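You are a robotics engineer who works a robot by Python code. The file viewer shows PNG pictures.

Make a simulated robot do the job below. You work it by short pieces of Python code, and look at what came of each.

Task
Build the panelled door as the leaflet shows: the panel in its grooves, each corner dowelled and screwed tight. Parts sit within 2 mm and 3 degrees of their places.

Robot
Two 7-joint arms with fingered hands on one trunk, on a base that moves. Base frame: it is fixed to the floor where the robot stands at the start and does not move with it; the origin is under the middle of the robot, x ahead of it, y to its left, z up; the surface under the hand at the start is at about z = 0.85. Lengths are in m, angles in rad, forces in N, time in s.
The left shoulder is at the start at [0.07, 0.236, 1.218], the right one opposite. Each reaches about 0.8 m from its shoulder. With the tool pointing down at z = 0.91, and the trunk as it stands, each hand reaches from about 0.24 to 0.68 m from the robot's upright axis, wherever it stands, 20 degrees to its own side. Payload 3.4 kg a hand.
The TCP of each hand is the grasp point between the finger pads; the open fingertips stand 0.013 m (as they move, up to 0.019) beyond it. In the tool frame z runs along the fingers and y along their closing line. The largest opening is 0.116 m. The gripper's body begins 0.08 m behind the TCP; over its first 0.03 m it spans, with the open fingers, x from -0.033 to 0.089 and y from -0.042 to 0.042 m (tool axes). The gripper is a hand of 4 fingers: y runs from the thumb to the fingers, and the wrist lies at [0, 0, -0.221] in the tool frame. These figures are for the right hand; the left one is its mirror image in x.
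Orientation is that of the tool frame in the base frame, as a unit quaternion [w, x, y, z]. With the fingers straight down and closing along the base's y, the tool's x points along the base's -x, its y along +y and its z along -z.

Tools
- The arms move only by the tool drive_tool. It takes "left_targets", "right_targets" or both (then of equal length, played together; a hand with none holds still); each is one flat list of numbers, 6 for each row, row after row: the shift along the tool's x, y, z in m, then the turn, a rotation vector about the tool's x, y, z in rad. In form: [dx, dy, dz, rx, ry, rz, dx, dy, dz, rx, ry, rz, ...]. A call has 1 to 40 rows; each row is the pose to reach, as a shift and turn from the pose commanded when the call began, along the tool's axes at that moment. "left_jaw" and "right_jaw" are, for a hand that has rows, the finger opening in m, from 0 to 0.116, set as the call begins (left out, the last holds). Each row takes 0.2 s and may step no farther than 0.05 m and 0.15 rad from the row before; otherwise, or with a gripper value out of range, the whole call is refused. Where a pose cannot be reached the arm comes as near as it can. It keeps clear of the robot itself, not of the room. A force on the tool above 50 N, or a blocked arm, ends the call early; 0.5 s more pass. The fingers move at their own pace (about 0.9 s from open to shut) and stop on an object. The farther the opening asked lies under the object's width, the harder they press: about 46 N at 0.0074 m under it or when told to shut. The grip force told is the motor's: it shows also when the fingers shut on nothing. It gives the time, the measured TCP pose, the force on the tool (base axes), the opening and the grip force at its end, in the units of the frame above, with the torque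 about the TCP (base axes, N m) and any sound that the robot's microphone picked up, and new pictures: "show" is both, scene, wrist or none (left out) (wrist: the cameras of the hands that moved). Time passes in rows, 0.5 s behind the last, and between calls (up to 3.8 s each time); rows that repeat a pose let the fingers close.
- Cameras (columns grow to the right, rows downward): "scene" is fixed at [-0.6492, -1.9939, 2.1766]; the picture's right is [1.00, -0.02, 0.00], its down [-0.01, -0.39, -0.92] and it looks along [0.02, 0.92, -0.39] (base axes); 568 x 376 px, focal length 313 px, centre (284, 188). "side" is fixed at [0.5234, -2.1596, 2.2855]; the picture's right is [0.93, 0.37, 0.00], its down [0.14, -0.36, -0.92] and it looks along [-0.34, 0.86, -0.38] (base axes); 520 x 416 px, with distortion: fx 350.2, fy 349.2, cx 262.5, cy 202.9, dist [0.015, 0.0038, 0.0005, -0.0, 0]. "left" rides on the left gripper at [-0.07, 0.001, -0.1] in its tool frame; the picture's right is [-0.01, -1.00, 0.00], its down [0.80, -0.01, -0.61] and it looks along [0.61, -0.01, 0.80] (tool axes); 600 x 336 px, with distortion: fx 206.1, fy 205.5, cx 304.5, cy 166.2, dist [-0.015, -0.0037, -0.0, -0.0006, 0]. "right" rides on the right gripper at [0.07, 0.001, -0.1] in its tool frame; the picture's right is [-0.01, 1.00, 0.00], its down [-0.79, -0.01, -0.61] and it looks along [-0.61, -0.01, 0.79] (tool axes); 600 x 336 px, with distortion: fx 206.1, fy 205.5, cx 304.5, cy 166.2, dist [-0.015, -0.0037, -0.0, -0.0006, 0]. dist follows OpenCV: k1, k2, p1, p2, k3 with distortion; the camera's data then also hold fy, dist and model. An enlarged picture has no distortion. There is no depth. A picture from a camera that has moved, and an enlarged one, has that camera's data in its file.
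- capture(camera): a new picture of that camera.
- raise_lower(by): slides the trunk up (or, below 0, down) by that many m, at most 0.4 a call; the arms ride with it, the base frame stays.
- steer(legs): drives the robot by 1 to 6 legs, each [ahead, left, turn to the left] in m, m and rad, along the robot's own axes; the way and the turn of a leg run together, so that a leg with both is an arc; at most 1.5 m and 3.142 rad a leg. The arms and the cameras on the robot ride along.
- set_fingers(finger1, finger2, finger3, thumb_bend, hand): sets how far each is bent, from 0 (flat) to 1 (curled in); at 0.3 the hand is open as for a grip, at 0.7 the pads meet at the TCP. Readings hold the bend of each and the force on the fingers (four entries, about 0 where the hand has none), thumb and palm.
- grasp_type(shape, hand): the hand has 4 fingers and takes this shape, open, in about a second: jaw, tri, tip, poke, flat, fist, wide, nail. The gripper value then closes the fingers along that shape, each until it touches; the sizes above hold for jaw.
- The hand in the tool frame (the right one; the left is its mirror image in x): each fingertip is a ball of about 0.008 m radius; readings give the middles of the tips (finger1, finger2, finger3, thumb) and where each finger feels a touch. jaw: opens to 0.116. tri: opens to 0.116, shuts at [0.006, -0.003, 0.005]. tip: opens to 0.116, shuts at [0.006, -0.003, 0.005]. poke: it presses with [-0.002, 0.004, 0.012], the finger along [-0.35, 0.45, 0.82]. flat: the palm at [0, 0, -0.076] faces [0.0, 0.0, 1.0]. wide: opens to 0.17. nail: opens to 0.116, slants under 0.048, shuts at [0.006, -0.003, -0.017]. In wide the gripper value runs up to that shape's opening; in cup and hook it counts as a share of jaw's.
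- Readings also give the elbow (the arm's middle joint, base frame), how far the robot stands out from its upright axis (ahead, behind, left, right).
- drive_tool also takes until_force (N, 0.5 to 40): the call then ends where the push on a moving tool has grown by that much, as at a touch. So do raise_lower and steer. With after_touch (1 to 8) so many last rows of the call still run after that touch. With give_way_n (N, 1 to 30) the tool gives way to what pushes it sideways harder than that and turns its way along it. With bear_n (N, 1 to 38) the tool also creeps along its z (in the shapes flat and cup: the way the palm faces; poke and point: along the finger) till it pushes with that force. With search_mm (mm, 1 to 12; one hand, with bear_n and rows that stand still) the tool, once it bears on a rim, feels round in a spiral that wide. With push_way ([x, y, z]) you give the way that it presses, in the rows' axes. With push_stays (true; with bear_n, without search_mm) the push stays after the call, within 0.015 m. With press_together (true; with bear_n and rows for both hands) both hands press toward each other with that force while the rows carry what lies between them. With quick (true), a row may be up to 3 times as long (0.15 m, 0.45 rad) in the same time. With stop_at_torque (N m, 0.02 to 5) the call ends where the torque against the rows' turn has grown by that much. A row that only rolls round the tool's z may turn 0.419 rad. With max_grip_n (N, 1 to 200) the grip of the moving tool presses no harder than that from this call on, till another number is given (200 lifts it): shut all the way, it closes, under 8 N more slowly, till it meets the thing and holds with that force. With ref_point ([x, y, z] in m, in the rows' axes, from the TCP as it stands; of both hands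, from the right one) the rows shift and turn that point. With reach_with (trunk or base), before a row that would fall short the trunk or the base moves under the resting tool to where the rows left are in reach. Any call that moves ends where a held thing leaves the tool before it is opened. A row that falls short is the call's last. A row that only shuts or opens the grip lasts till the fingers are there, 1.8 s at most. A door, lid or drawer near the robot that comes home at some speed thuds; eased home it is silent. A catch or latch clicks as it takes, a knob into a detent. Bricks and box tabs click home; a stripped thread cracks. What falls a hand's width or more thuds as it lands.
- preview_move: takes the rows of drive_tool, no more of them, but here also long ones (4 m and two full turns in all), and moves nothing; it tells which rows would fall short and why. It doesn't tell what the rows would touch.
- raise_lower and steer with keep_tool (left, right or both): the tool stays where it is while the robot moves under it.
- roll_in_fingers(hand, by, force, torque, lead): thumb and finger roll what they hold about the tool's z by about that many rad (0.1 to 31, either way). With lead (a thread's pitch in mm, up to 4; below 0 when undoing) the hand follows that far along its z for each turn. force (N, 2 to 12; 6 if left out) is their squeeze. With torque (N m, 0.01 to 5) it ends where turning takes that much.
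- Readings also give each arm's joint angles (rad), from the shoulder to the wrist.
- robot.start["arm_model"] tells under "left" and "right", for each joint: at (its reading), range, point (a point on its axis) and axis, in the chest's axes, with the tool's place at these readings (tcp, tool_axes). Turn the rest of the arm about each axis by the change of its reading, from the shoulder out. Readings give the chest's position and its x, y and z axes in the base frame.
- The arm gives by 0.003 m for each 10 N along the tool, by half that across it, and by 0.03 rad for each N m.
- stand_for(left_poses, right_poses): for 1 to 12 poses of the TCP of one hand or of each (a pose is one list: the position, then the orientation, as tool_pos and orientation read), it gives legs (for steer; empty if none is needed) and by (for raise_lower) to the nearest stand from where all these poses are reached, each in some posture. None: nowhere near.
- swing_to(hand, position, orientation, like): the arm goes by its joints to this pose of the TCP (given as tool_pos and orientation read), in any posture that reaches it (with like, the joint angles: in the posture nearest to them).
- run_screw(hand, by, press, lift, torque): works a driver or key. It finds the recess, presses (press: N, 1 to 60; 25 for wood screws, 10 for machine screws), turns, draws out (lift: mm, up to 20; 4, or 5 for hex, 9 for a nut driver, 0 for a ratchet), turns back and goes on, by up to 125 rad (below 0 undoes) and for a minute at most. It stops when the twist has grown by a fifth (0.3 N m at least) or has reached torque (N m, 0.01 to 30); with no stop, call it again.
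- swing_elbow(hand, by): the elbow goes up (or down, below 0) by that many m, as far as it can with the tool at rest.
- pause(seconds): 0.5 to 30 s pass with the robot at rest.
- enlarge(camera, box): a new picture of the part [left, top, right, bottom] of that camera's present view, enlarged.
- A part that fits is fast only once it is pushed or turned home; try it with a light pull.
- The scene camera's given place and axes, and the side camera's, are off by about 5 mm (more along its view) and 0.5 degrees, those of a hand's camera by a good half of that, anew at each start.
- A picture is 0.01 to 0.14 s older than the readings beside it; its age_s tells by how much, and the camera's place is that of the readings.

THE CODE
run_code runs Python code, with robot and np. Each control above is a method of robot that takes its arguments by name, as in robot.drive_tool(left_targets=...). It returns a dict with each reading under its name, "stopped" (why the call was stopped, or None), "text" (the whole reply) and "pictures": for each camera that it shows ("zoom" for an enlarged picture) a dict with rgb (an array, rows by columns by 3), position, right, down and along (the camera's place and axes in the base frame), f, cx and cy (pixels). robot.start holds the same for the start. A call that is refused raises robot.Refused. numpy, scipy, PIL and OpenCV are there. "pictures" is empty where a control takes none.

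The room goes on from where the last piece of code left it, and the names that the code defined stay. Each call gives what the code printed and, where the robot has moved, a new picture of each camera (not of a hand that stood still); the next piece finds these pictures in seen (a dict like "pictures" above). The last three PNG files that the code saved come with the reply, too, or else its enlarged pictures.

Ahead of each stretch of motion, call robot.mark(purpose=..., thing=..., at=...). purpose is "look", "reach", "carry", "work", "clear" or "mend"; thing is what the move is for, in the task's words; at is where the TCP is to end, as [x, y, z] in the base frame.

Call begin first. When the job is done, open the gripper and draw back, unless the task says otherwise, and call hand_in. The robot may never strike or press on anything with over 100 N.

Request:
begin()

```text
The code runs in /workdir/runs/start0.
time_s: 0.0
left_tool_pos: [0.3945, 0.2471, 1.1175]
left_orientation: [-0.001, 0.0, 1.0, -0.001]
left_contact_force: [0.1, 0.5, -0.3]
left_ft_torque: [-0.02, 0.03, 0.03]
left_grip_width: 0.1161
left_grip_force: 0.1
left_shape: jaw
left_bend: [0.3, 0.3, 0.3, 0.3]
left_finger forces: [0.0, 0.1, 0.1, 0.0, 0.1, 0.0]
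left_fingertips: [[-0.0189, 0.0663, 0.0051], [0.0193, 0.066, 0.0055], [0.0185, -0.0655, 0.0047], [-0.0191, -0.0656, 0.0051]]
left_joint angles: [1.393, 1.063, -0.96, 2.072, 1.719, -2.011, 2.587]
left_elbow: [0.2244, 0.4653, 1.2062]
right_tool_pos: [0.442, -0.149, 1.209]
right_orientation: [-0.001, 0.0, 1.0, 0.0]
right_contact_force: [-0.7, 0.0, 0.4]
right_ft_torque: [0.02, 0.0, -0.01]
right_grip_width: 0.1158
right_grip_force: 0.1
right_shape: jaw
right_bend: [0.3, 0.3, 0.3, 0.3]
right_finger forces: [0.1, 0.1, 0.1, 0.0, 0.0, 0.1]
right_fingertips: [[0.0187, 0.0662, 0.0049], [-0.019, 0.0659, 0.0047], [-0.0188, -0.0664, 0.0048], [0.0192, -0.0656, 0.0051]]
right_joint angles: [1.868, 0.648, -1.276, 1.649, 1.869, -2.011, -0.466]
right_elbow: [0.2952, -0.378, 1.2974]
trunk travel left (down, up): [-0.725, 0.215]
robot x, y, heading: [0.0001, 0.0006, -0.002]
stands out: [0.491, 0.263, 0.538, 0.45]
chest position: [0.0037, 0.0014, 1.2188]
chest axes: [[1.0, 0.0, -0.0027], [0.0, 1.0, -0.0004], [0.0027, 0.0004, 1.0]]
at 0 s; pictures: scene, right, left, side
```

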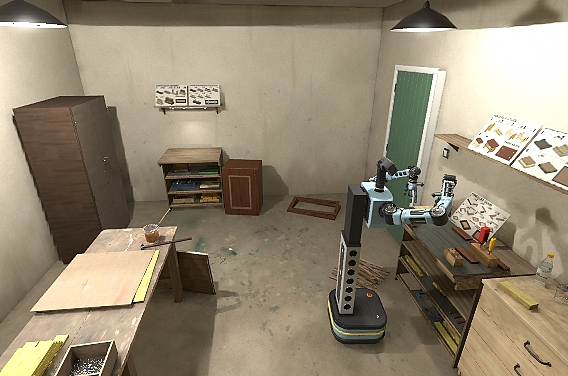

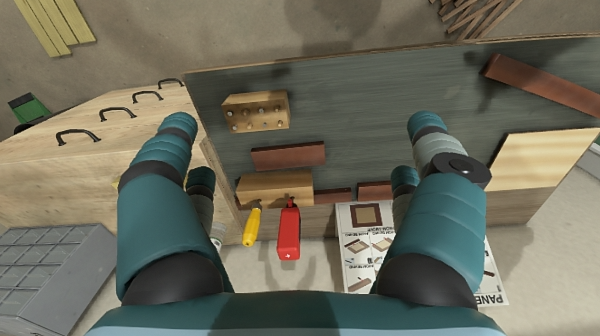

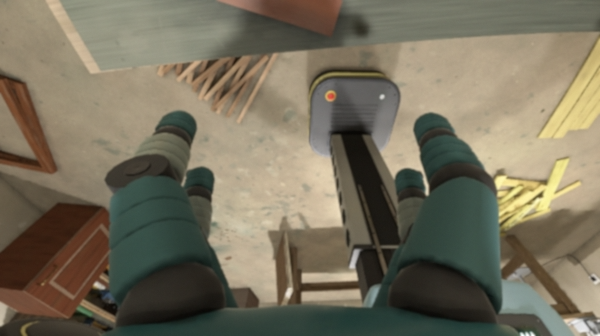

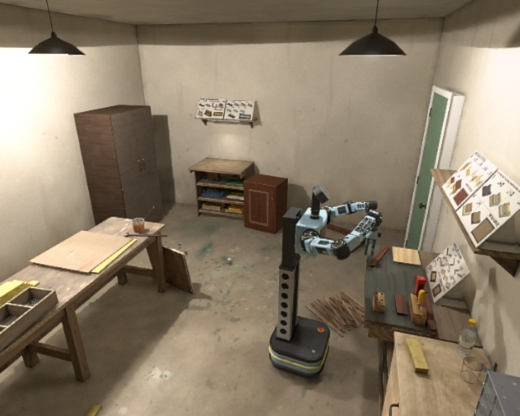

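```python
import numpy as np
from PIL import Image
print(robot.start.keys())
print(robot.start['arm_model'])
for k,v in robot.start['pictures'].items():
    print(k,{a:(b if a!='rgb' else b.shape) for a,b in v.items()})
r=robot.enlarge(camera='scene',box=[400,170,560,290]); Image.fromarray(r['pictures']['zoom']['rgb']).save('a.png')
r=robot.enlarge(camera='side',box=[350,220,490,350]); Image.fromarray(r['pictures']['zoom']['rgb']).save('b.png')
r=robot.enlarge(camera='right',box=[320,190,520,320]); Image.fromarray(r['pictures']['zoom']['rgb']).save('c.png')
print({a:(b if a!='rgb' else b.shape) for a,b in r['pictures']['zoom'].items()})
```

```text
dict_keys(['stopped', 'text', 'time_s', 'left_tool_pos', 'left_orientation', 'left_contact_force', 'left_ft_torque', 'left_grip_width', 'left_grip_force', 'left_shape', 'left_bend', 'left_finger forces', 'left_fingertips', 'left_joint angles', 'left_elbow', 'right_tool_pos', 'right_orientation', 'right_contact_force', 'right_ft_torque', 'right_grip_width', 'right_grip_force', 'right_shape', 'right_bend', 'right_finger forces', 'right_fingertips', 'right_joint angles', 'right_elbow', 'trunk travel left (down, up)', 'robot x, y, heading', 'stands out', 'chest position', 'chest axes', 'pictures', 'arm_model'])
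{'left': {'at': [1.39277, 1.06256, -0.95923, 2.0724, 1.71932, -2.00992, 2.58728], 'range': [[-1.15192, 2.96706], [-0.40143, 2.56563], [-2.56563, 2.56563], [0.03491, 2.51327], [-2.86234, 2.86234], [-2.00713, 2.00713], [-3.00197, 3.00197]], 'point': [[0.0667, 0.1687, 0.0003], [0.0667, 0.2356, 0.0004], [0.1061, 0.3073, -0.0066], [0.2209, 0.4631, -0.0101], [0.2901, 0.4048, 0.0353], [0.3881, 0.246, 0.1233], [0.3884, 0.246, 0.0683]], 'axis': [[0.0, -1.0, -0.0004], [0.1745, -0.0004, 0.9847], [-0.4792, -0.8736, 0.0845], [0.351, -0.279, -0.8938], [-0.4749, 0.7696, -0.4268], [-0.8501, -0.5267, -0.0038], [-0.0042, -0.0005, 1.0]], 'slides': [False, False, False, False, False, False, False], 'tcp': [0.3891, 0.2461, -0.0981], 'tool_axes': [[-1.0, -0.0003, -0.0042], [-0.0003, 1.0, 0.0005], [0.0042, 0.0005, -1.0]]}, 'right': {'at': [1.86698, 0.64717, -1.27601, 1.64916, 1.86977, -2.01062, -0.46548], 'range': [[-1.15192, 2.96706], [-0.40143, 2.56563], [-2.56563, 2.56563], [0.03491, 2.51327], [-2.86234, 2.86234], [-2.00713, 2.00713], [-3.00197, 3.00197]], 'point': [[0.0667, -0.1697, 0.0002], [0.0667, -0.2366, 0.0002], [0.1293, -0.2861, 0.0194], [0.2886, -0.3797, 0.0772], [0.3508, -0.3167, 0.1265], [0.4343, -0.1499, 0.2148], [0.4345, -0.1499, 0.1598]], 'axis': [[0.0, -1.0, -0.0004], [0.2944, 0.0004, -0.9557], [0.7624, -0.603, 0.2346], [-0.4491, -0.2322, 0.8628], [0.4047, 0.808, 0.4281], [0.8935, -0.4491, 0.0029], [0.0038, 0.0009, -1.0]], 'slides': [False, False, False, False, False, False, False], 'tcp': [0.4351, -0.1497, -0.0066], 'tool_axes': [[-1.0, 0.0003, -0.0038], [0.0003, 1.0, 0.0009], [0.0038, 0.0009, -1.0]]}}
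scene {'position': array([-0.6492, -1.9939,  2.1766]), 'right': array([ 0.9999, -0.017 ,  0.    ]), 'down': array([-0.0066, -0.3888, -0.9213]), 'along': array([ 0.0157,  0.9212, -0.3889]), 'f': 313.2, 'cx': 284.0, 'cy': 188.0, 'age_s': 0.111, 'rgb': (376, 568, 3)}
right {'position': array([ 0.372 , -0.1474,  1.31  ]), 'right': array([8.7e-03, 1.0e+00, 8.0e-04]), 'down': array([ 0.795 , -0.0074,  0.6066]), 'along': array([ 0.6066, -0.0047, -0.795 ]), 'f': 206.1, 'cx': 304.5, 'cy': 166.2, 'fy': 205.5, 'dist': array([-0.015 , -0.0037, -0.    , -0.0006,  0.    ]), 'model': 'radial', 'age_s': 0.052, 'rgb': (336, 600, 3)}
left {'position': array([0.4637, 0.249 , 1.2158]), 'right': array([ 9.4e-03, -1.0e+00, -9.0e-04]), 'down': array([-0.7937, -0.008 ,  0.6082]), 'along': array([-0.6082, -0.005 , -0.7938]), 'f': 206.1, 'cx': 304.5, 'cy': 166.2, 'fy': 205.5, 'dist': array([-0.015 , -0.0037, -0.    , -0.0006,  0.    ]), 'model': 'radial', 'age_s': 0.043, 'rgb': (336, 600, 3)}
side {'position': array([ 0.5234, -2.1596,  2.2855]), 'right': array([0.9288, 0.3706, 0.    ]), 'down': array([ 0.1424, -0.3569, -0.9232]), 'along': array([-0.3421,  0.8575, -0.3843]), 'f': 350.2, 'cx': 262.5, 'cy': 202.9, 'fy': 349.2, 'dist': array([ 0.015 ,  0.0038,  0.0005, -0.    ,  0.    ]), 'model': 'radial', 'age_s': 0.089, 'rgb': (416, 520, 3)}
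{'position': array([ 0.372 , -0.1474,  1.31  ]), 'right': array([8.7e-03, 1.0e+00, 8.0e-04]), 'down': array([ 0.795 , -0.0074,  0.6066]), 'along': array([ 0.6066, -0.0047, -0.795 ]), 'f': 499.9, 'cx': 8.4, 'cy': -58.1, 'age_s': 0.052, 'rgb': (332, 600, 3)}
at 0 s; pictures: a.png, b.png, c.png
```

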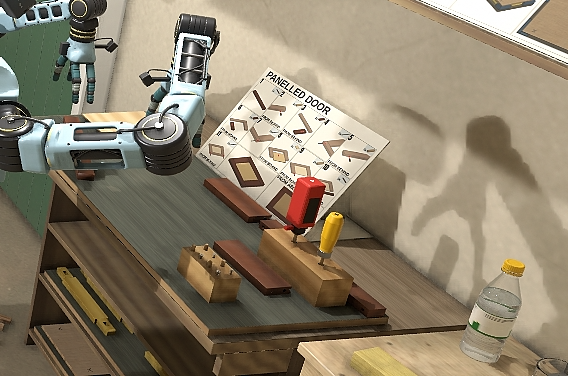

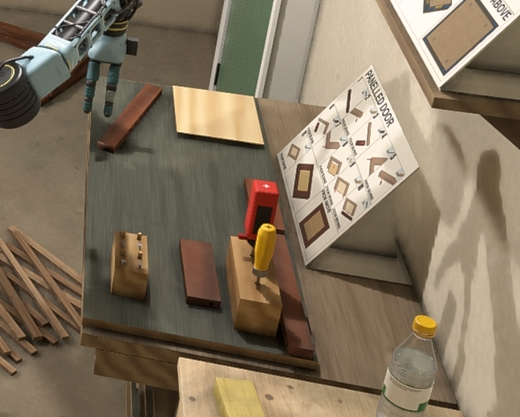

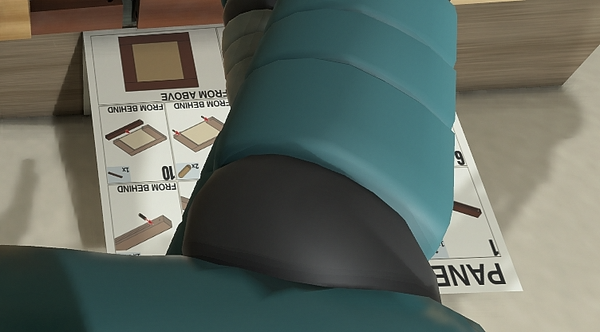

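```python
r=robot.enlarge(camera='scene',box=[450,185,515,245]); Image.fromarray(r['pictures']['zoom']['rgb']).save('a.png'); print(r['pictures']['zoom']['rgb'].shape, r['pictures']['zoom']['f'])
r=robot.enlarge(camera='side',box=[420,238,475,305]); Image.fromarray(r['pictures']['zoom']['rgb']).save('b.png'); print(r['pictures']['zoom']['rgb'].shape, r['pictures']['zoom']['f'])
r=robot.enlarge(camera='right',box=[330,195,430,300]); Image.fromarray(r['pictures']['zoom']['rgb'][::-1,::-1]).save('c.png'); print(r['pictures']['zoom']['rgb'].shape, r['pictures']['zoom']['f'])
```

```text
(376, 568, 3) 1962.8
(417, 520, 3) 2184.2
(332, 600, 3) 636.7
at 0 s; pictures: a.png, b.png, c.png
```

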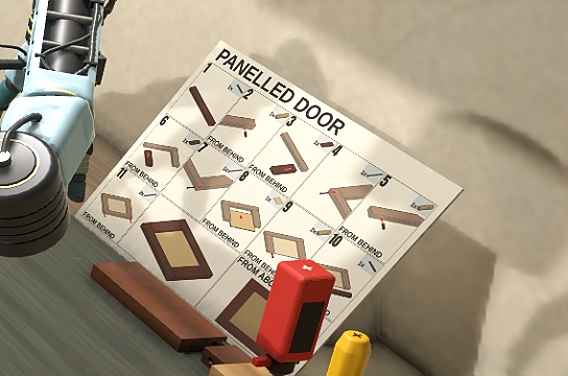

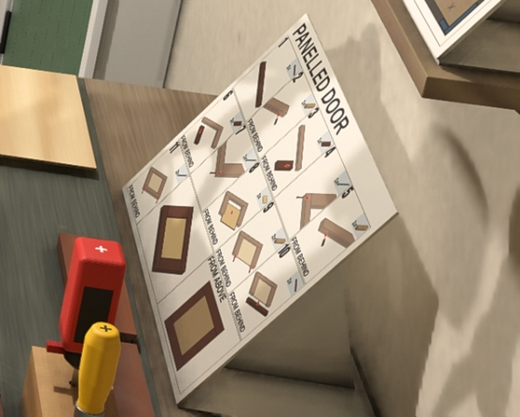

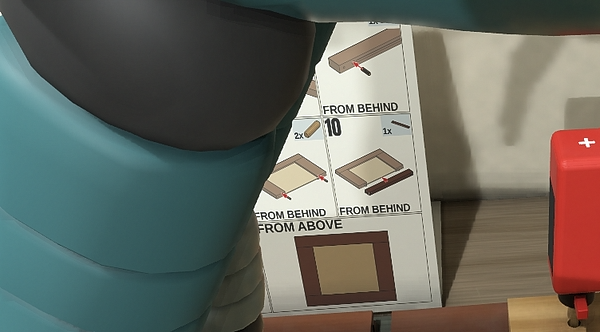

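```python
import cv2
def zoom(cam,box):
    return robot.enlarge(camera=cam,box=list(box))['pictures']['zoom']
z=zoom('scene',[455,187,510,243])
im=z['rgb']; Image.fromarray(cv2.resize(im,None,fx=2,fy=2,interpolation=cv2.INTER_CUBIC)).save('a.png'); print(z['f'],z['cx'],z['cy'])
z2=zoom('side',[420,238,475,305])
Image.fromarray(cv2.resize(z2['rgb'],None,fx=2,fy=2,interpolation=cv2.INTER_CUBIC)).save('b.png')
```

```text
2103.0 -1048.8 6.7
at 0 s; pictures: a.png, b.png
```

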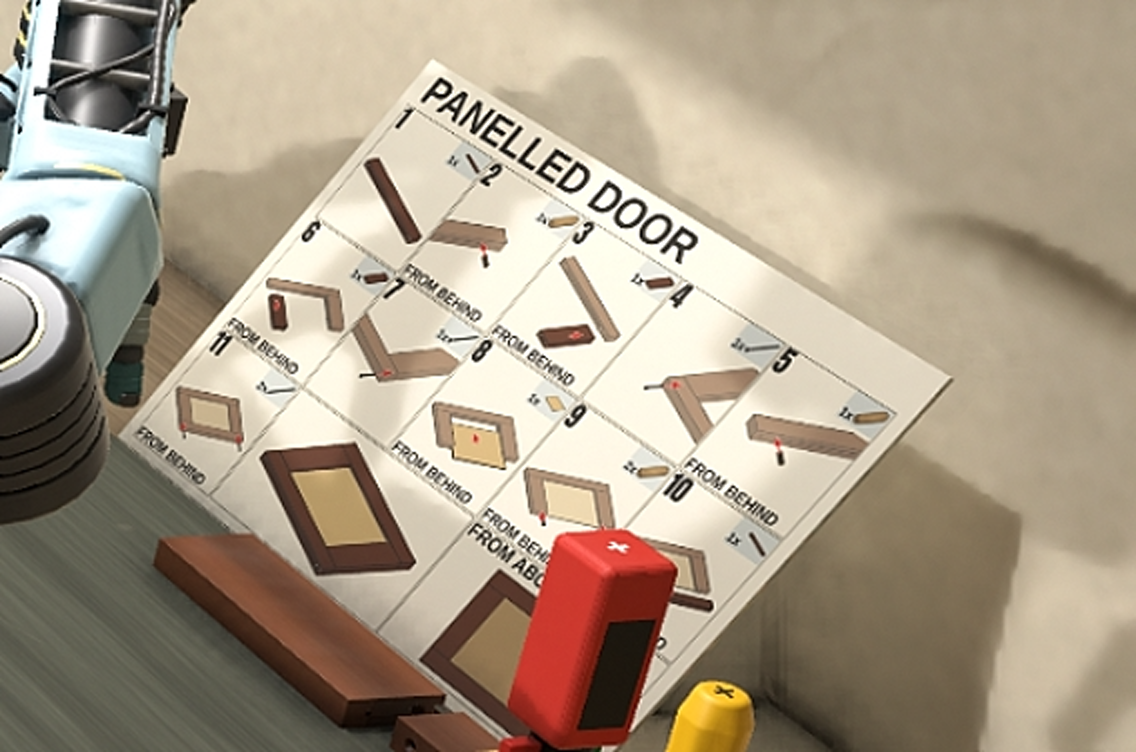

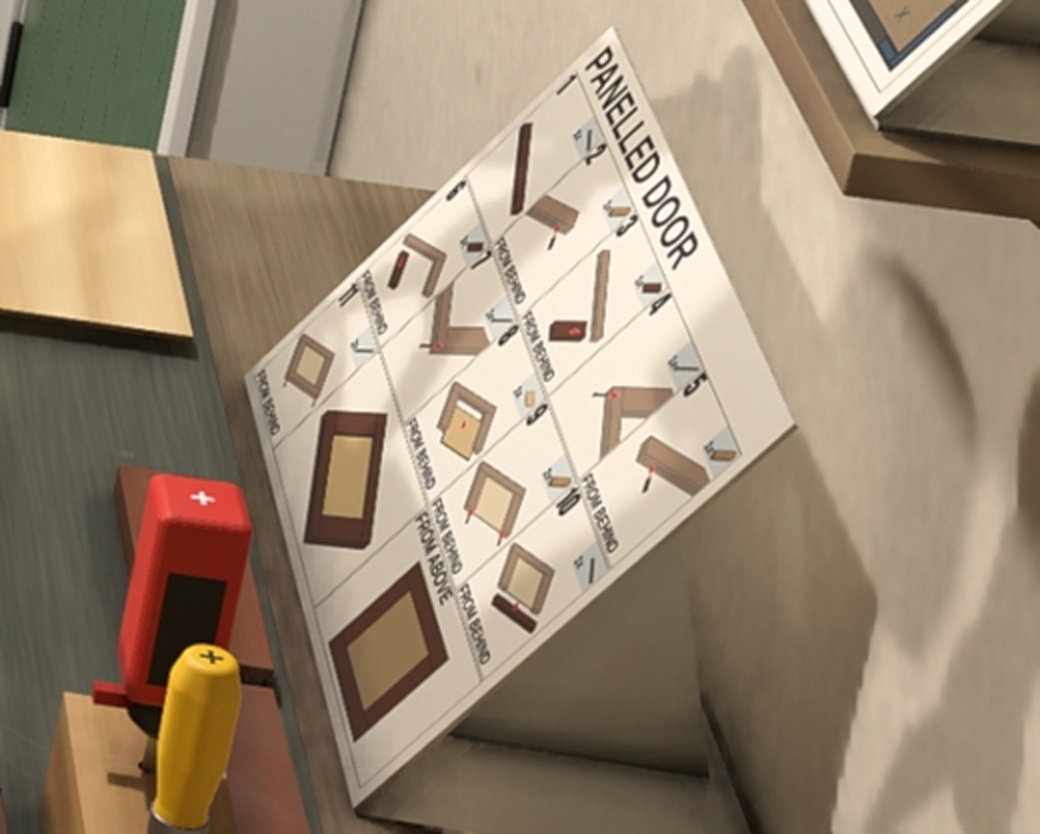

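```python
def rect(im,pts,W=1400,H=1000):
    M=cv2.getPerspectiveTransform(np.float32(pts),np.float32([[0,0],[W,0],[W,H],[0,H]]))
    return cv2.warpPerspective(im,M,(W,H),flags=cv2.INTER_CUBIC)
Image.fromarray(rect(z2['rgb'],np.array([[612,28],[795,427],[356,808],[245,376]])/2)).save('a.png')
zz=zoom('right',[200,70,400,210]); Image.fromarray(cv2.resize(zz['rgb'][::-1,::-1],None,fx=2,fy=2,interpolation=cv2.INTER_CUBIC)).save('b.png')
zz=zoom('right',[440,30,600,200]); Image.fromarray(cv2.resize(zz['rgb'][::-1,::-1],None,fx=2,fy=2,interpolation=cv2.INTER_CUBIC)).save('c.png')
```

```text
at 0 s; pictures: a.png, b.png, c.png
```

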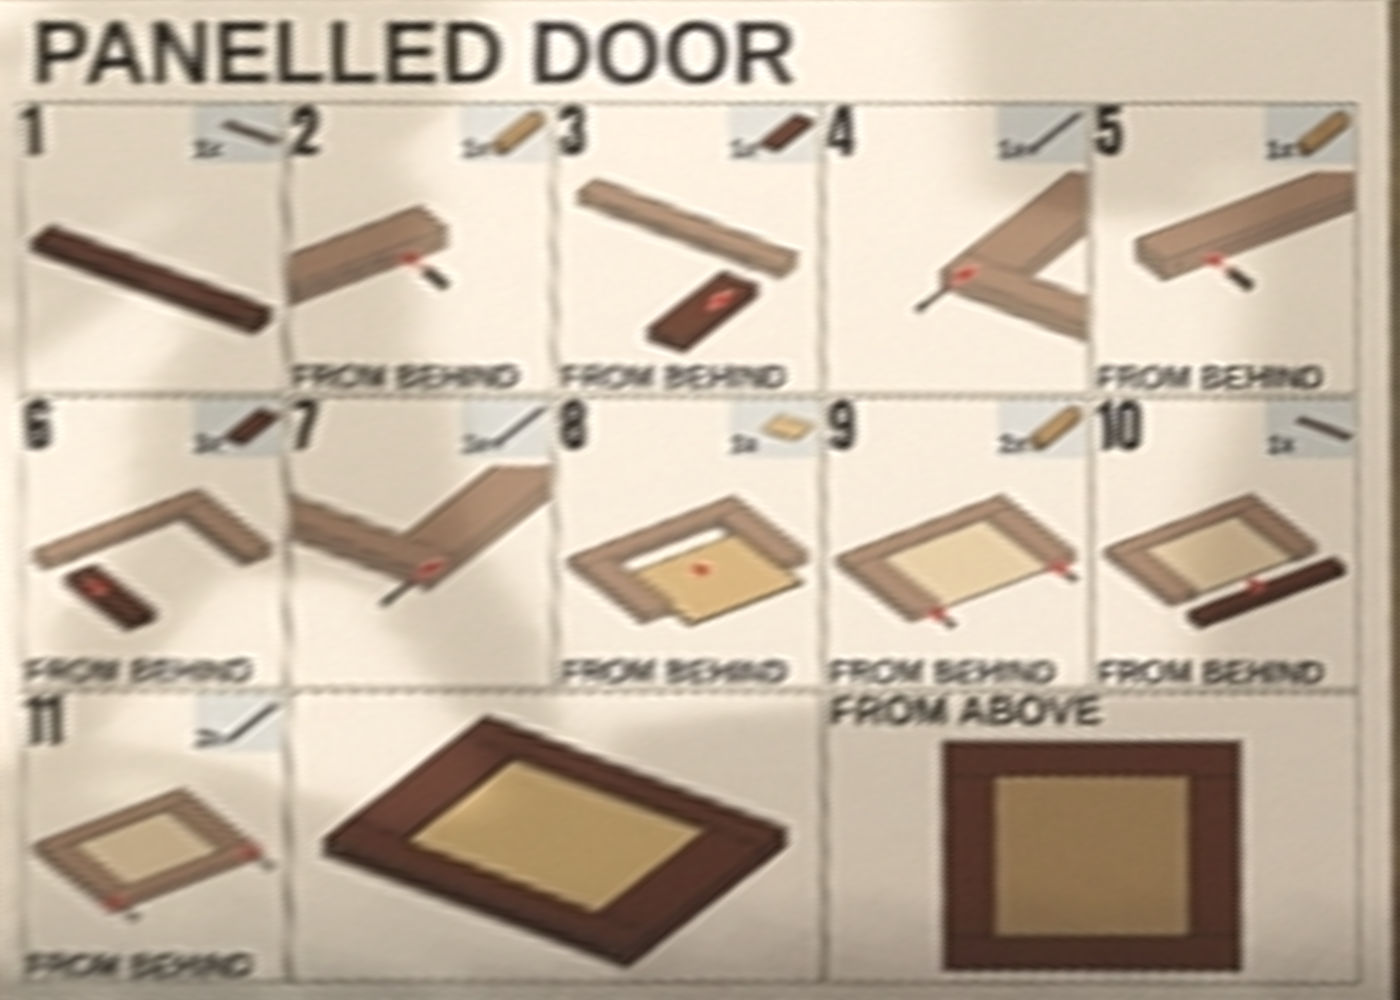

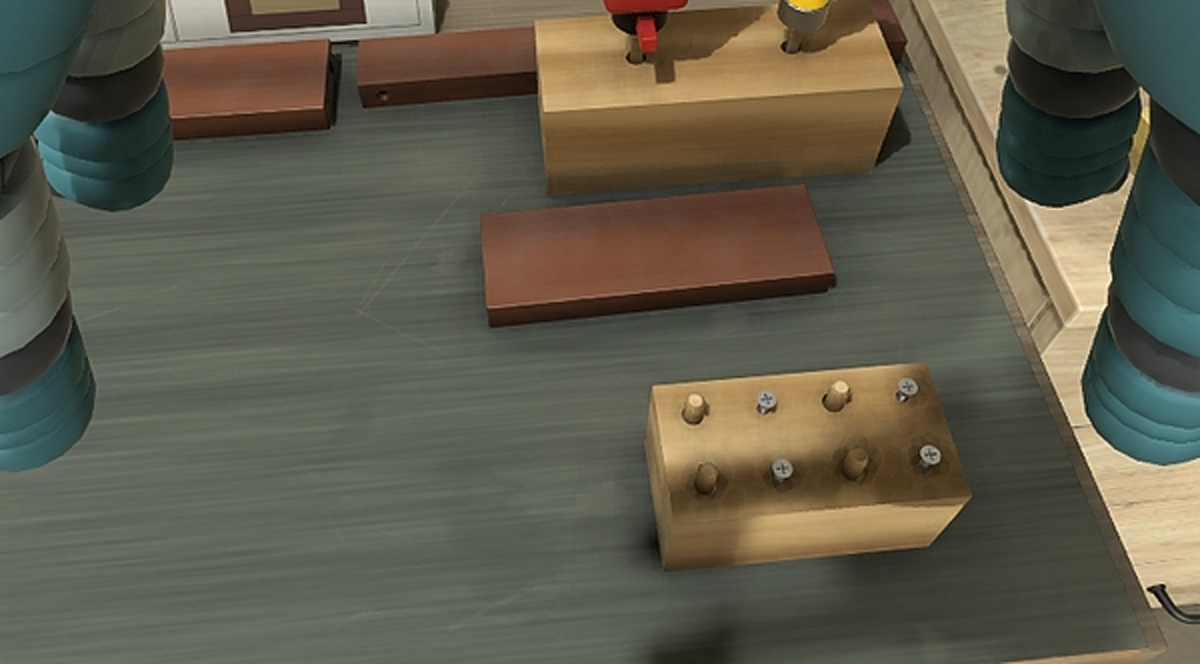

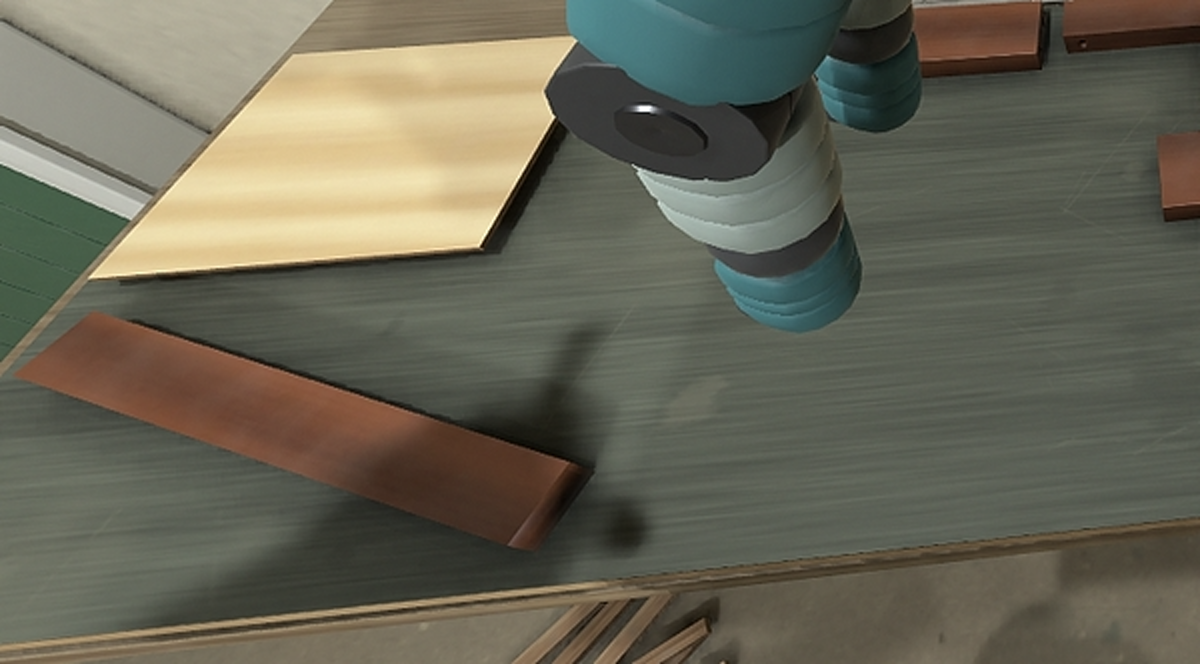

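```python
def ray(p,u,v):
    d=np.array(p['along'])+np.array(p['right'])*(u-p['cx'])/p['f']+np.array(p['down'])*(v-p['cy'])/p.get('fy',p['f'])
    return np.array(p['position']),d/np.linalg.norm(d)
def onz(p,u,v,z):
    o,d=ray(p,u,v); return o+d*(z-o[2])/d[2]
def proj(p,X):
    X=np.asarray(X,float)-p['position']; w=X@p['along']
    return np.stack([p['cx']+p['f']*(X@p['right'])/w, p['cy']+p.get('fy',p['f'])*(X@p['down'])/w],-1)
def tri(obs):
    A=np.zeros((3,3));b=np.zeros(3)
    for p,u,v in obs:
        o,d=ray(p,u,v);M=np.eye(3)-np.outer(d,d);A+=M;b+=M@o
    X=np.linalg.solve(A,b)
    return X,[np.linalg.norm(np.cross(X-ray(p,u,v)[0],ray(p,u,v)[1])) for p,u,v in obs]
def ortho(pics,x0,x1,y0,y1,z,res=0.0005):
    # top view: picture up = +x, right = -y
    xs=np.arange(x1,x0,-res); ys=np.arange(y1,y0,-res)
    Y,X=np.meshgrid(ys,xs); P=np.stack([X,Y,np.full_like(X,z)],-1)
    out=np.zeros(X.shape+(3,),np.uint8)
    for p in pics:
        uv=proj(p,P).astype(np.float32); h,w=p['rgb'].shape[:2]
        ok=(uv[...,0]>0)&(uv[...,0]<w-1)&(uv[...,1]>0)&(uv[...,1]<h-1)&(((P-p['position'])@p['along'])>0)
        im=cv2.remap(p['rgb'],uv[...,0],uv[...,1],cv2.INTER_CUBIC)
        out[ok]=im[ok]
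    return out
def save(im,name,s=1):
    if isinstance(im,dict): im=im['rgb']
    if s!=1: im=cv2.resize(im,None,fx=s,fy=s,interpolation=cv2.INTER_CUBIC)
    Image.fromarray(np.ascontiguousarray(im)).save(name)
R0=[zoom('right',b) for b in ([215,85,315,141],[240,130,340,186],[290,165,390,221],[225,165,325,221])]
save(R0[0],'a.png',2); save(R0[2],'b.png',2); save(R0[3],'c.png',2)
```

```text
at 0 s; pictures: a.png, b.png, c.png
```

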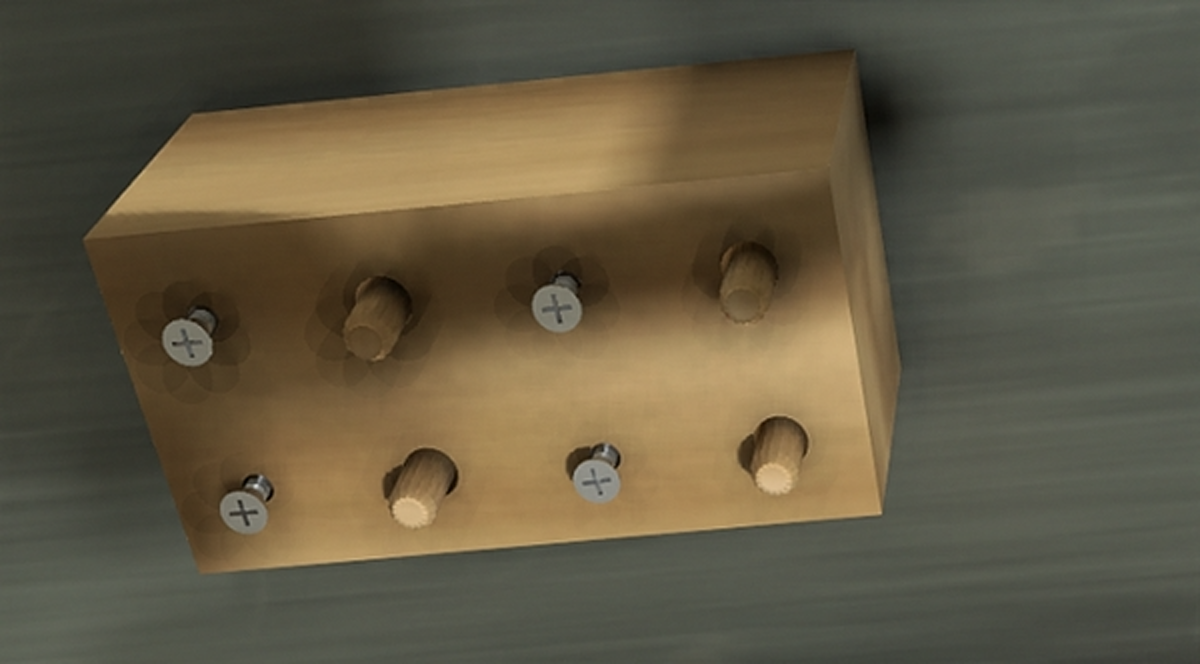

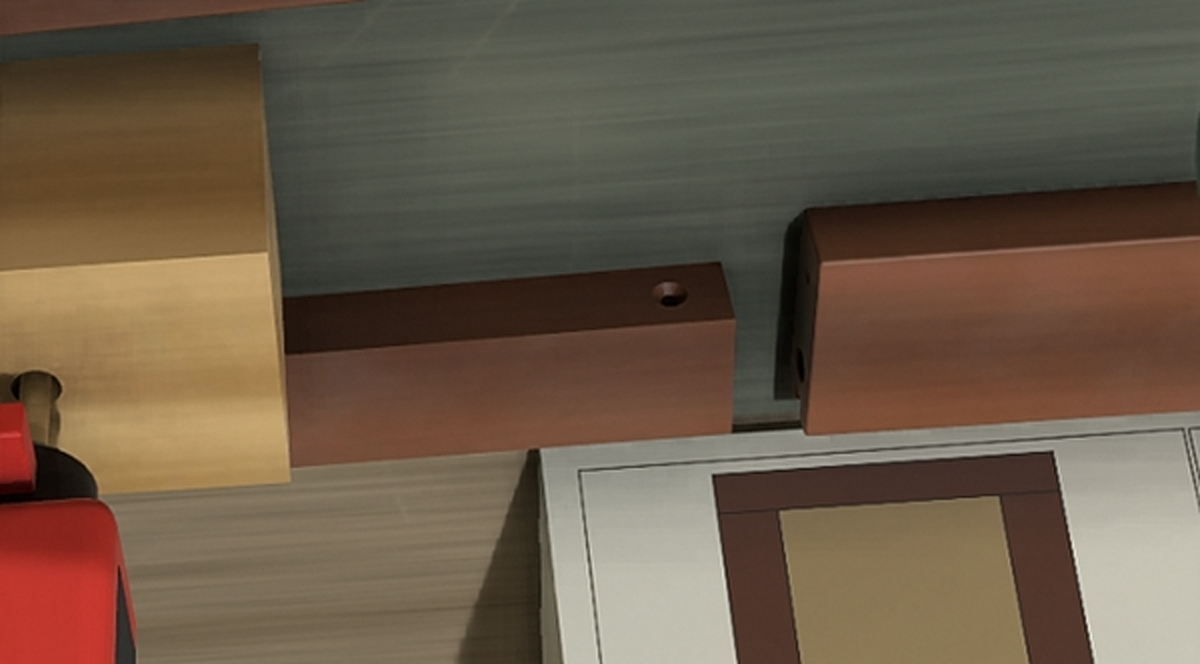

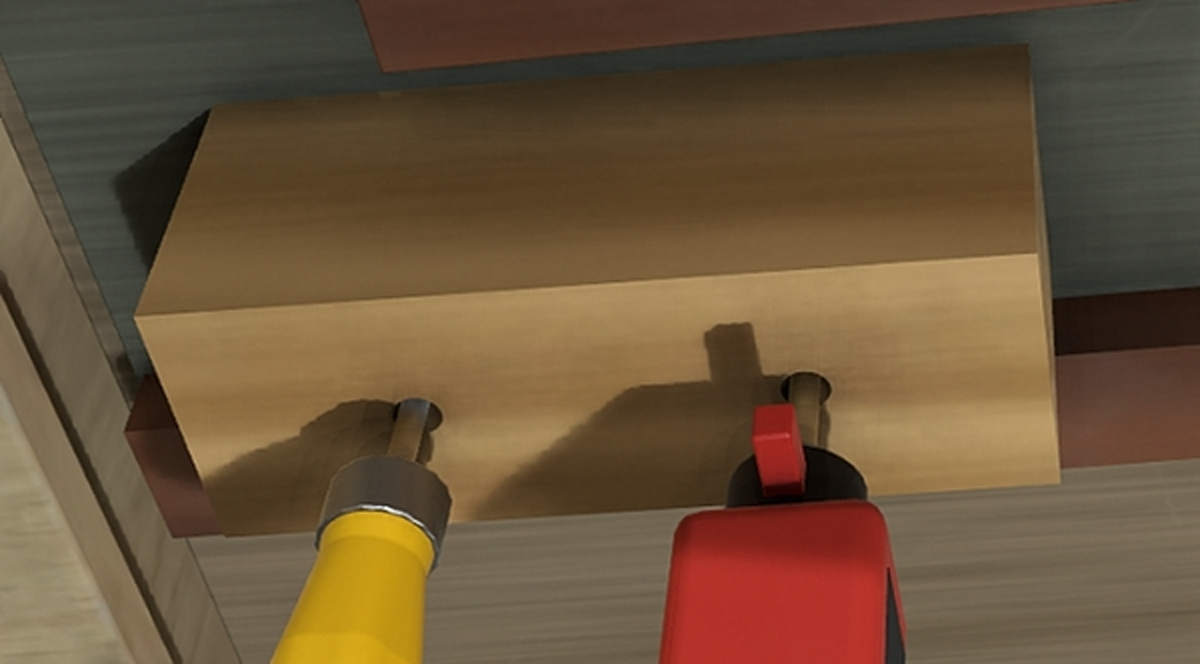

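```python
tiles=[zoom('right',[x,y,x+150,y+84]) for x in (150,300,450) for y in (20,100,180)]
def grid(im,x0,x1,y0,y1,res,step=0.05):
    im=im.copy()
    for x in np.arange(np.ceil(x0/step)*step,x1,step):
        r=int((x1-x)/res); cv2.line(im,(0,r),(im.shape[1],r),(0,255,255),1); cv2.putText(im,'%.2f'%x,(2,r-2),0,0.45,(255,255,0),1)
    for y in np.arange(np.ceil(y0/step)*step,y1,step):
        c=int((y1-y)/res); cv2.line(im,(c,0),(c,im.shape[0]),(0,255,255),1); cv2.putText(im,'%.2f'%y,(c+2,12),0,0.45,(255,255,0),1)
    return im
o=ortho(tiles,0.3,0.9,-0.5,0.7,0.868,0.0008); save(grid(o,0.3,0.9,-0.5,0.7,0.0008,0.1),'a.png')
st=[zoom('side',[x,y,x+80,y+64]) for x in (355,410) for y in (235,285)]
o=ortho(st,0.3,0.9,-0.5,0.7,0.868,0.0008); save(grid(o,0.3,0.9,-0.5,0.7,0.0008,0.1),'b.png')
sc=[zoom('scene',[x,y,x+90,y+60]) for x in (390,460) for y in (190,240)]
o=ortho(sc,0.3,0.9,-0.5,0.7,0.868,0.0008); save(grid(o,0.3,0.9,-0.5,0.7,0.0008,0.1),'c.png')
```

```text
at 0 s; pictures: a.png, b.png, c.png
```

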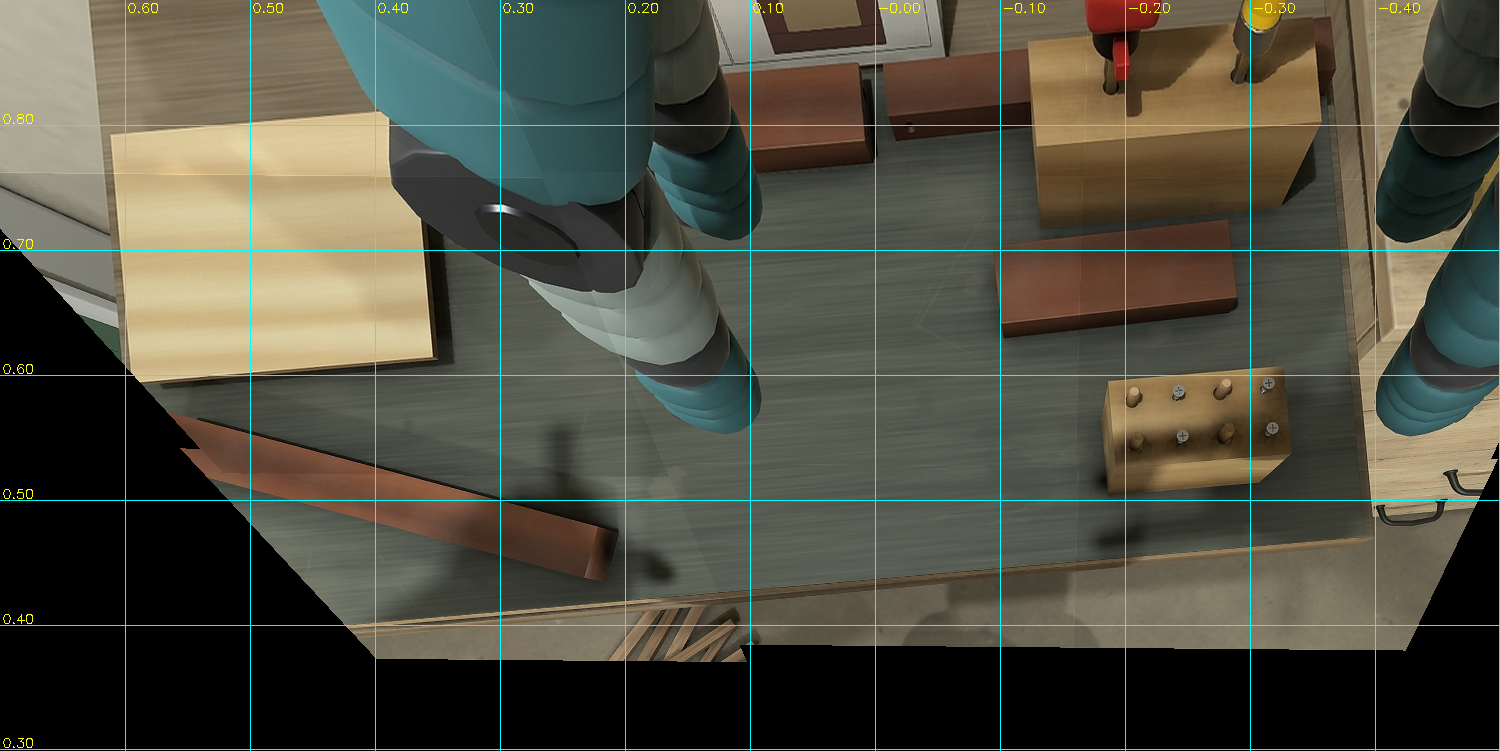

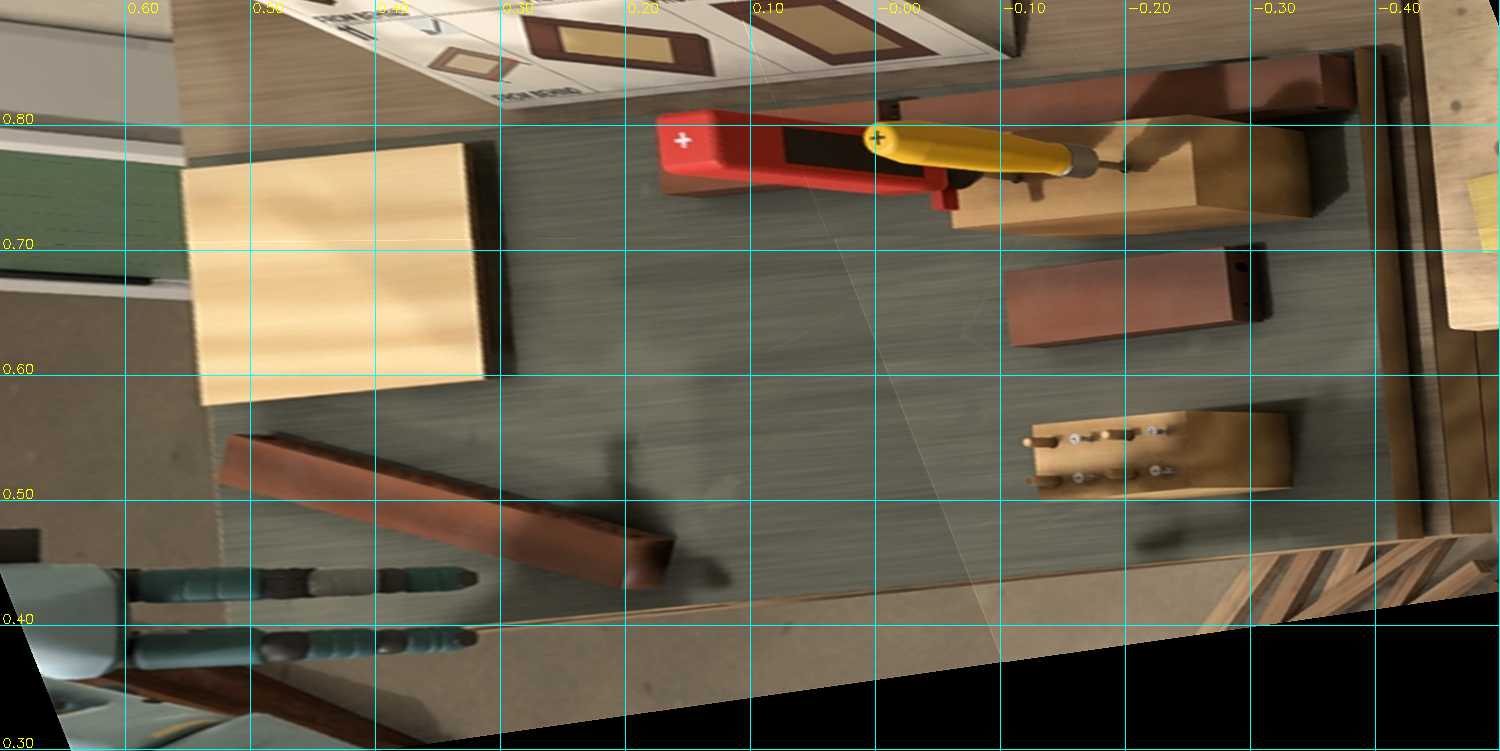

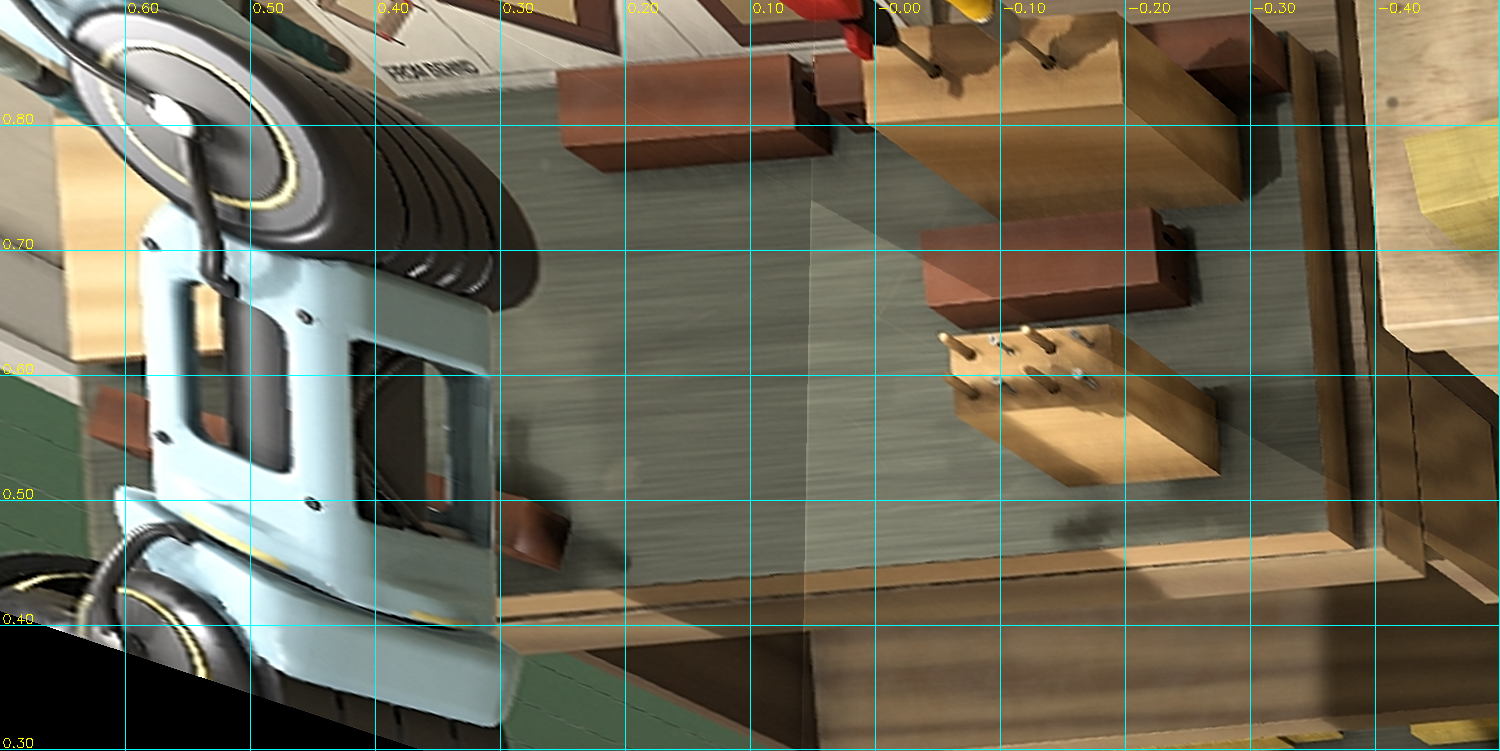

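```python
def zoomat(cam,X,w=100,base=None):
    p=base or robot.capture(camera=cam)['pictures'][cam]
    u,v=proj(p,X); H,W=p['rgb'].shape[:2]; h=w*H/W
    l=min(max(u-w/2,0),W-w); t=min(max(v-h/2,0),H-h)
    return zoom(cam,[l,t,l+w,t+h])
S0=zoomat('scene',[0.68,-0.2,0.87],50); save(S0,'a.png',2)
S1=zoomat('side',[0.68,-0.2,0.87],60); save(S1,'b.png',2)
S2=zoomat('side',[0.55,0.3,0.87],60); save(S2,'c.png',2)
```

```text
at 0 s; pictures: a.png, b.png, c.png
```

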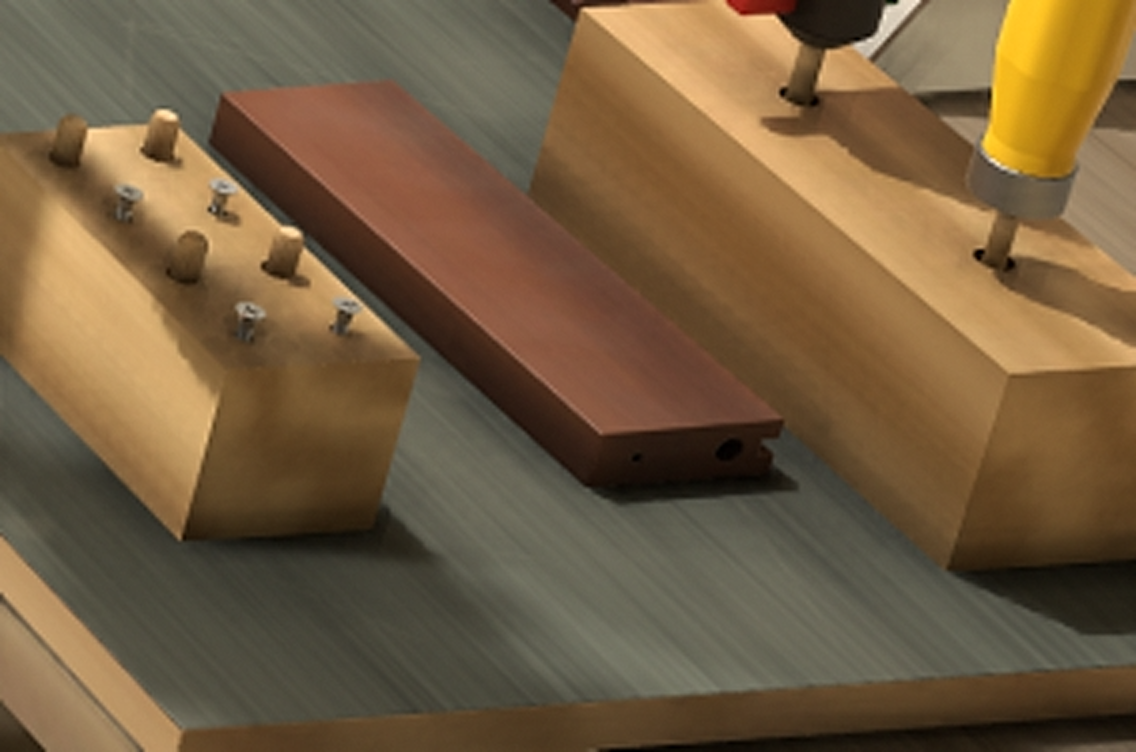

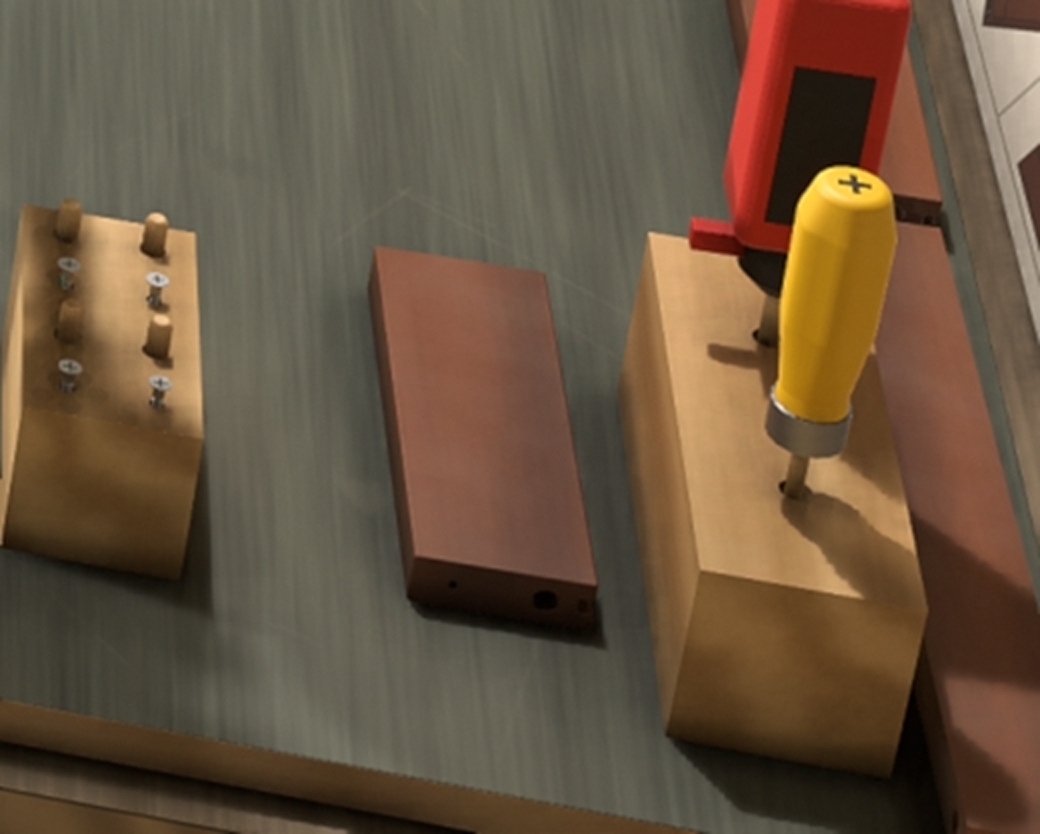

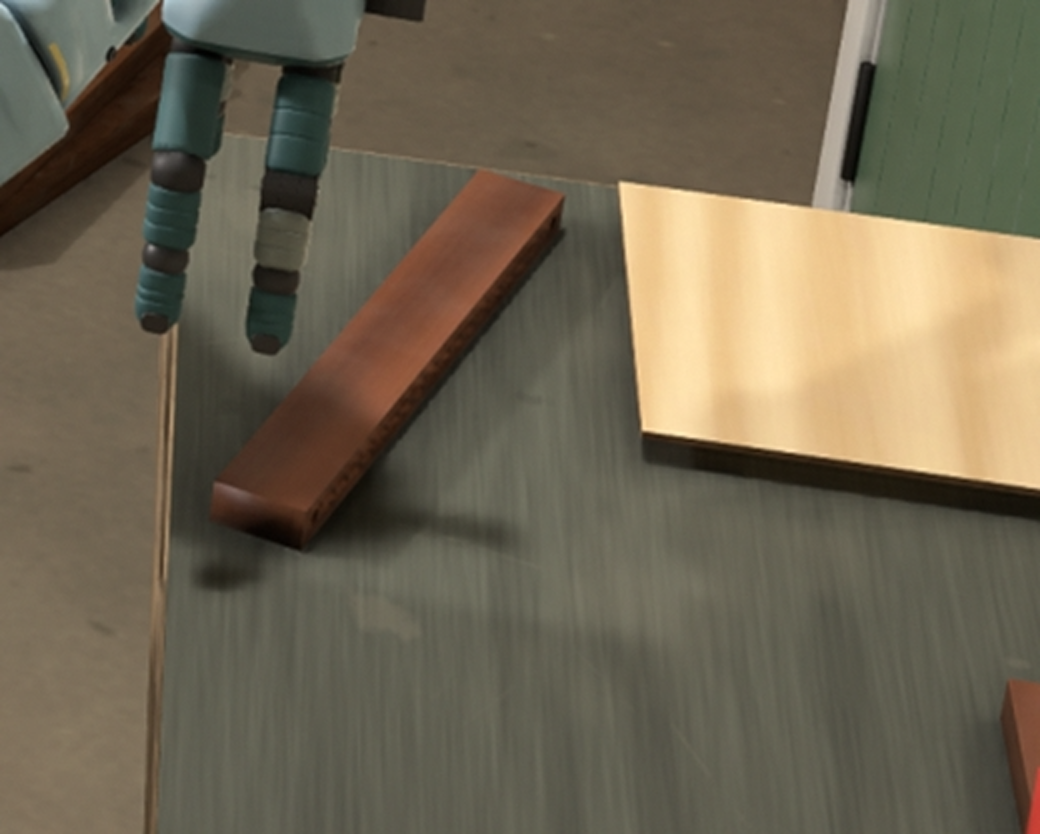

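```python
def h2(u,v): return (u+.5)/2-.5,(v+.5)/2-.5
save(R0[1],'a.png',2)
S3=zoomat('side',[0.70,0.35,0.86],45); save(np.clip(S3['rgb'].astype(float)**0.6*9.2,0,255).astype(np.uint8),'b.png',2)
S4=zoomat('scene',[0.78,-0.2,0.98],70); save(S4,'c.png',2)
for n,a,b,c in [('nrt',(84,239),(222,370),(23,411)),('frt',(200,573),(419,358),(203,437)),('nrb',(192,114),(183,540),(4,545)),('flt',(882,514),(168,125),(196,232))]:
    print(n,tri([(R0[0],*h2(*a)),(S0,*h2(*b))]),tri([(R0[0],*h2(*a)),(S1,*h2(*c))]))
```

```text
nrt (array([ 0.50646253, -0.29894913,  0.94589617]), [np.float64(0.0018911922931734034), np.float64(0.0018911922931734851)]) (array([ 0.51568185, -0.3139055 ,  0.91325901]), [np.float64(0.004742453982028055), np.float64(0.004742453982028036)])
frt (array([ 0.56517224, -0.29454896,  0.94604345]), [np.float64(0.0008389348059892025), np.float64(0.0008389348059889839)]) (array([ 0.5755076 , -0.30755308,  0.9163247 ]), [np.float64(0.005901646791083876), np.float64(0.0059016467910841695)])
nrb (array([ 0.50705799, -0.29955237,  0.88644624]), [np.float64(0.001568275673182489), np.float64(0.001568275673182461)]) (array([ 0.51522207, -0.31242617,  0.85378705]), [np.float64(0.0038231604668795024), np.float64(0.0038231604668796204)])
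flt (array([ 0.55268069, -0.17845873,  0.94858342]), [np.float64(0.0020454424762276595), np.float64(0.0020454424762281847)]) (array([ 0.56558979, -0.18376267,  0.91313475]), [np.float64(0.006721890163135702), np.float64(0.006721890163135608)])
at 0 s; pictures: a.png, b.png, c.png
```

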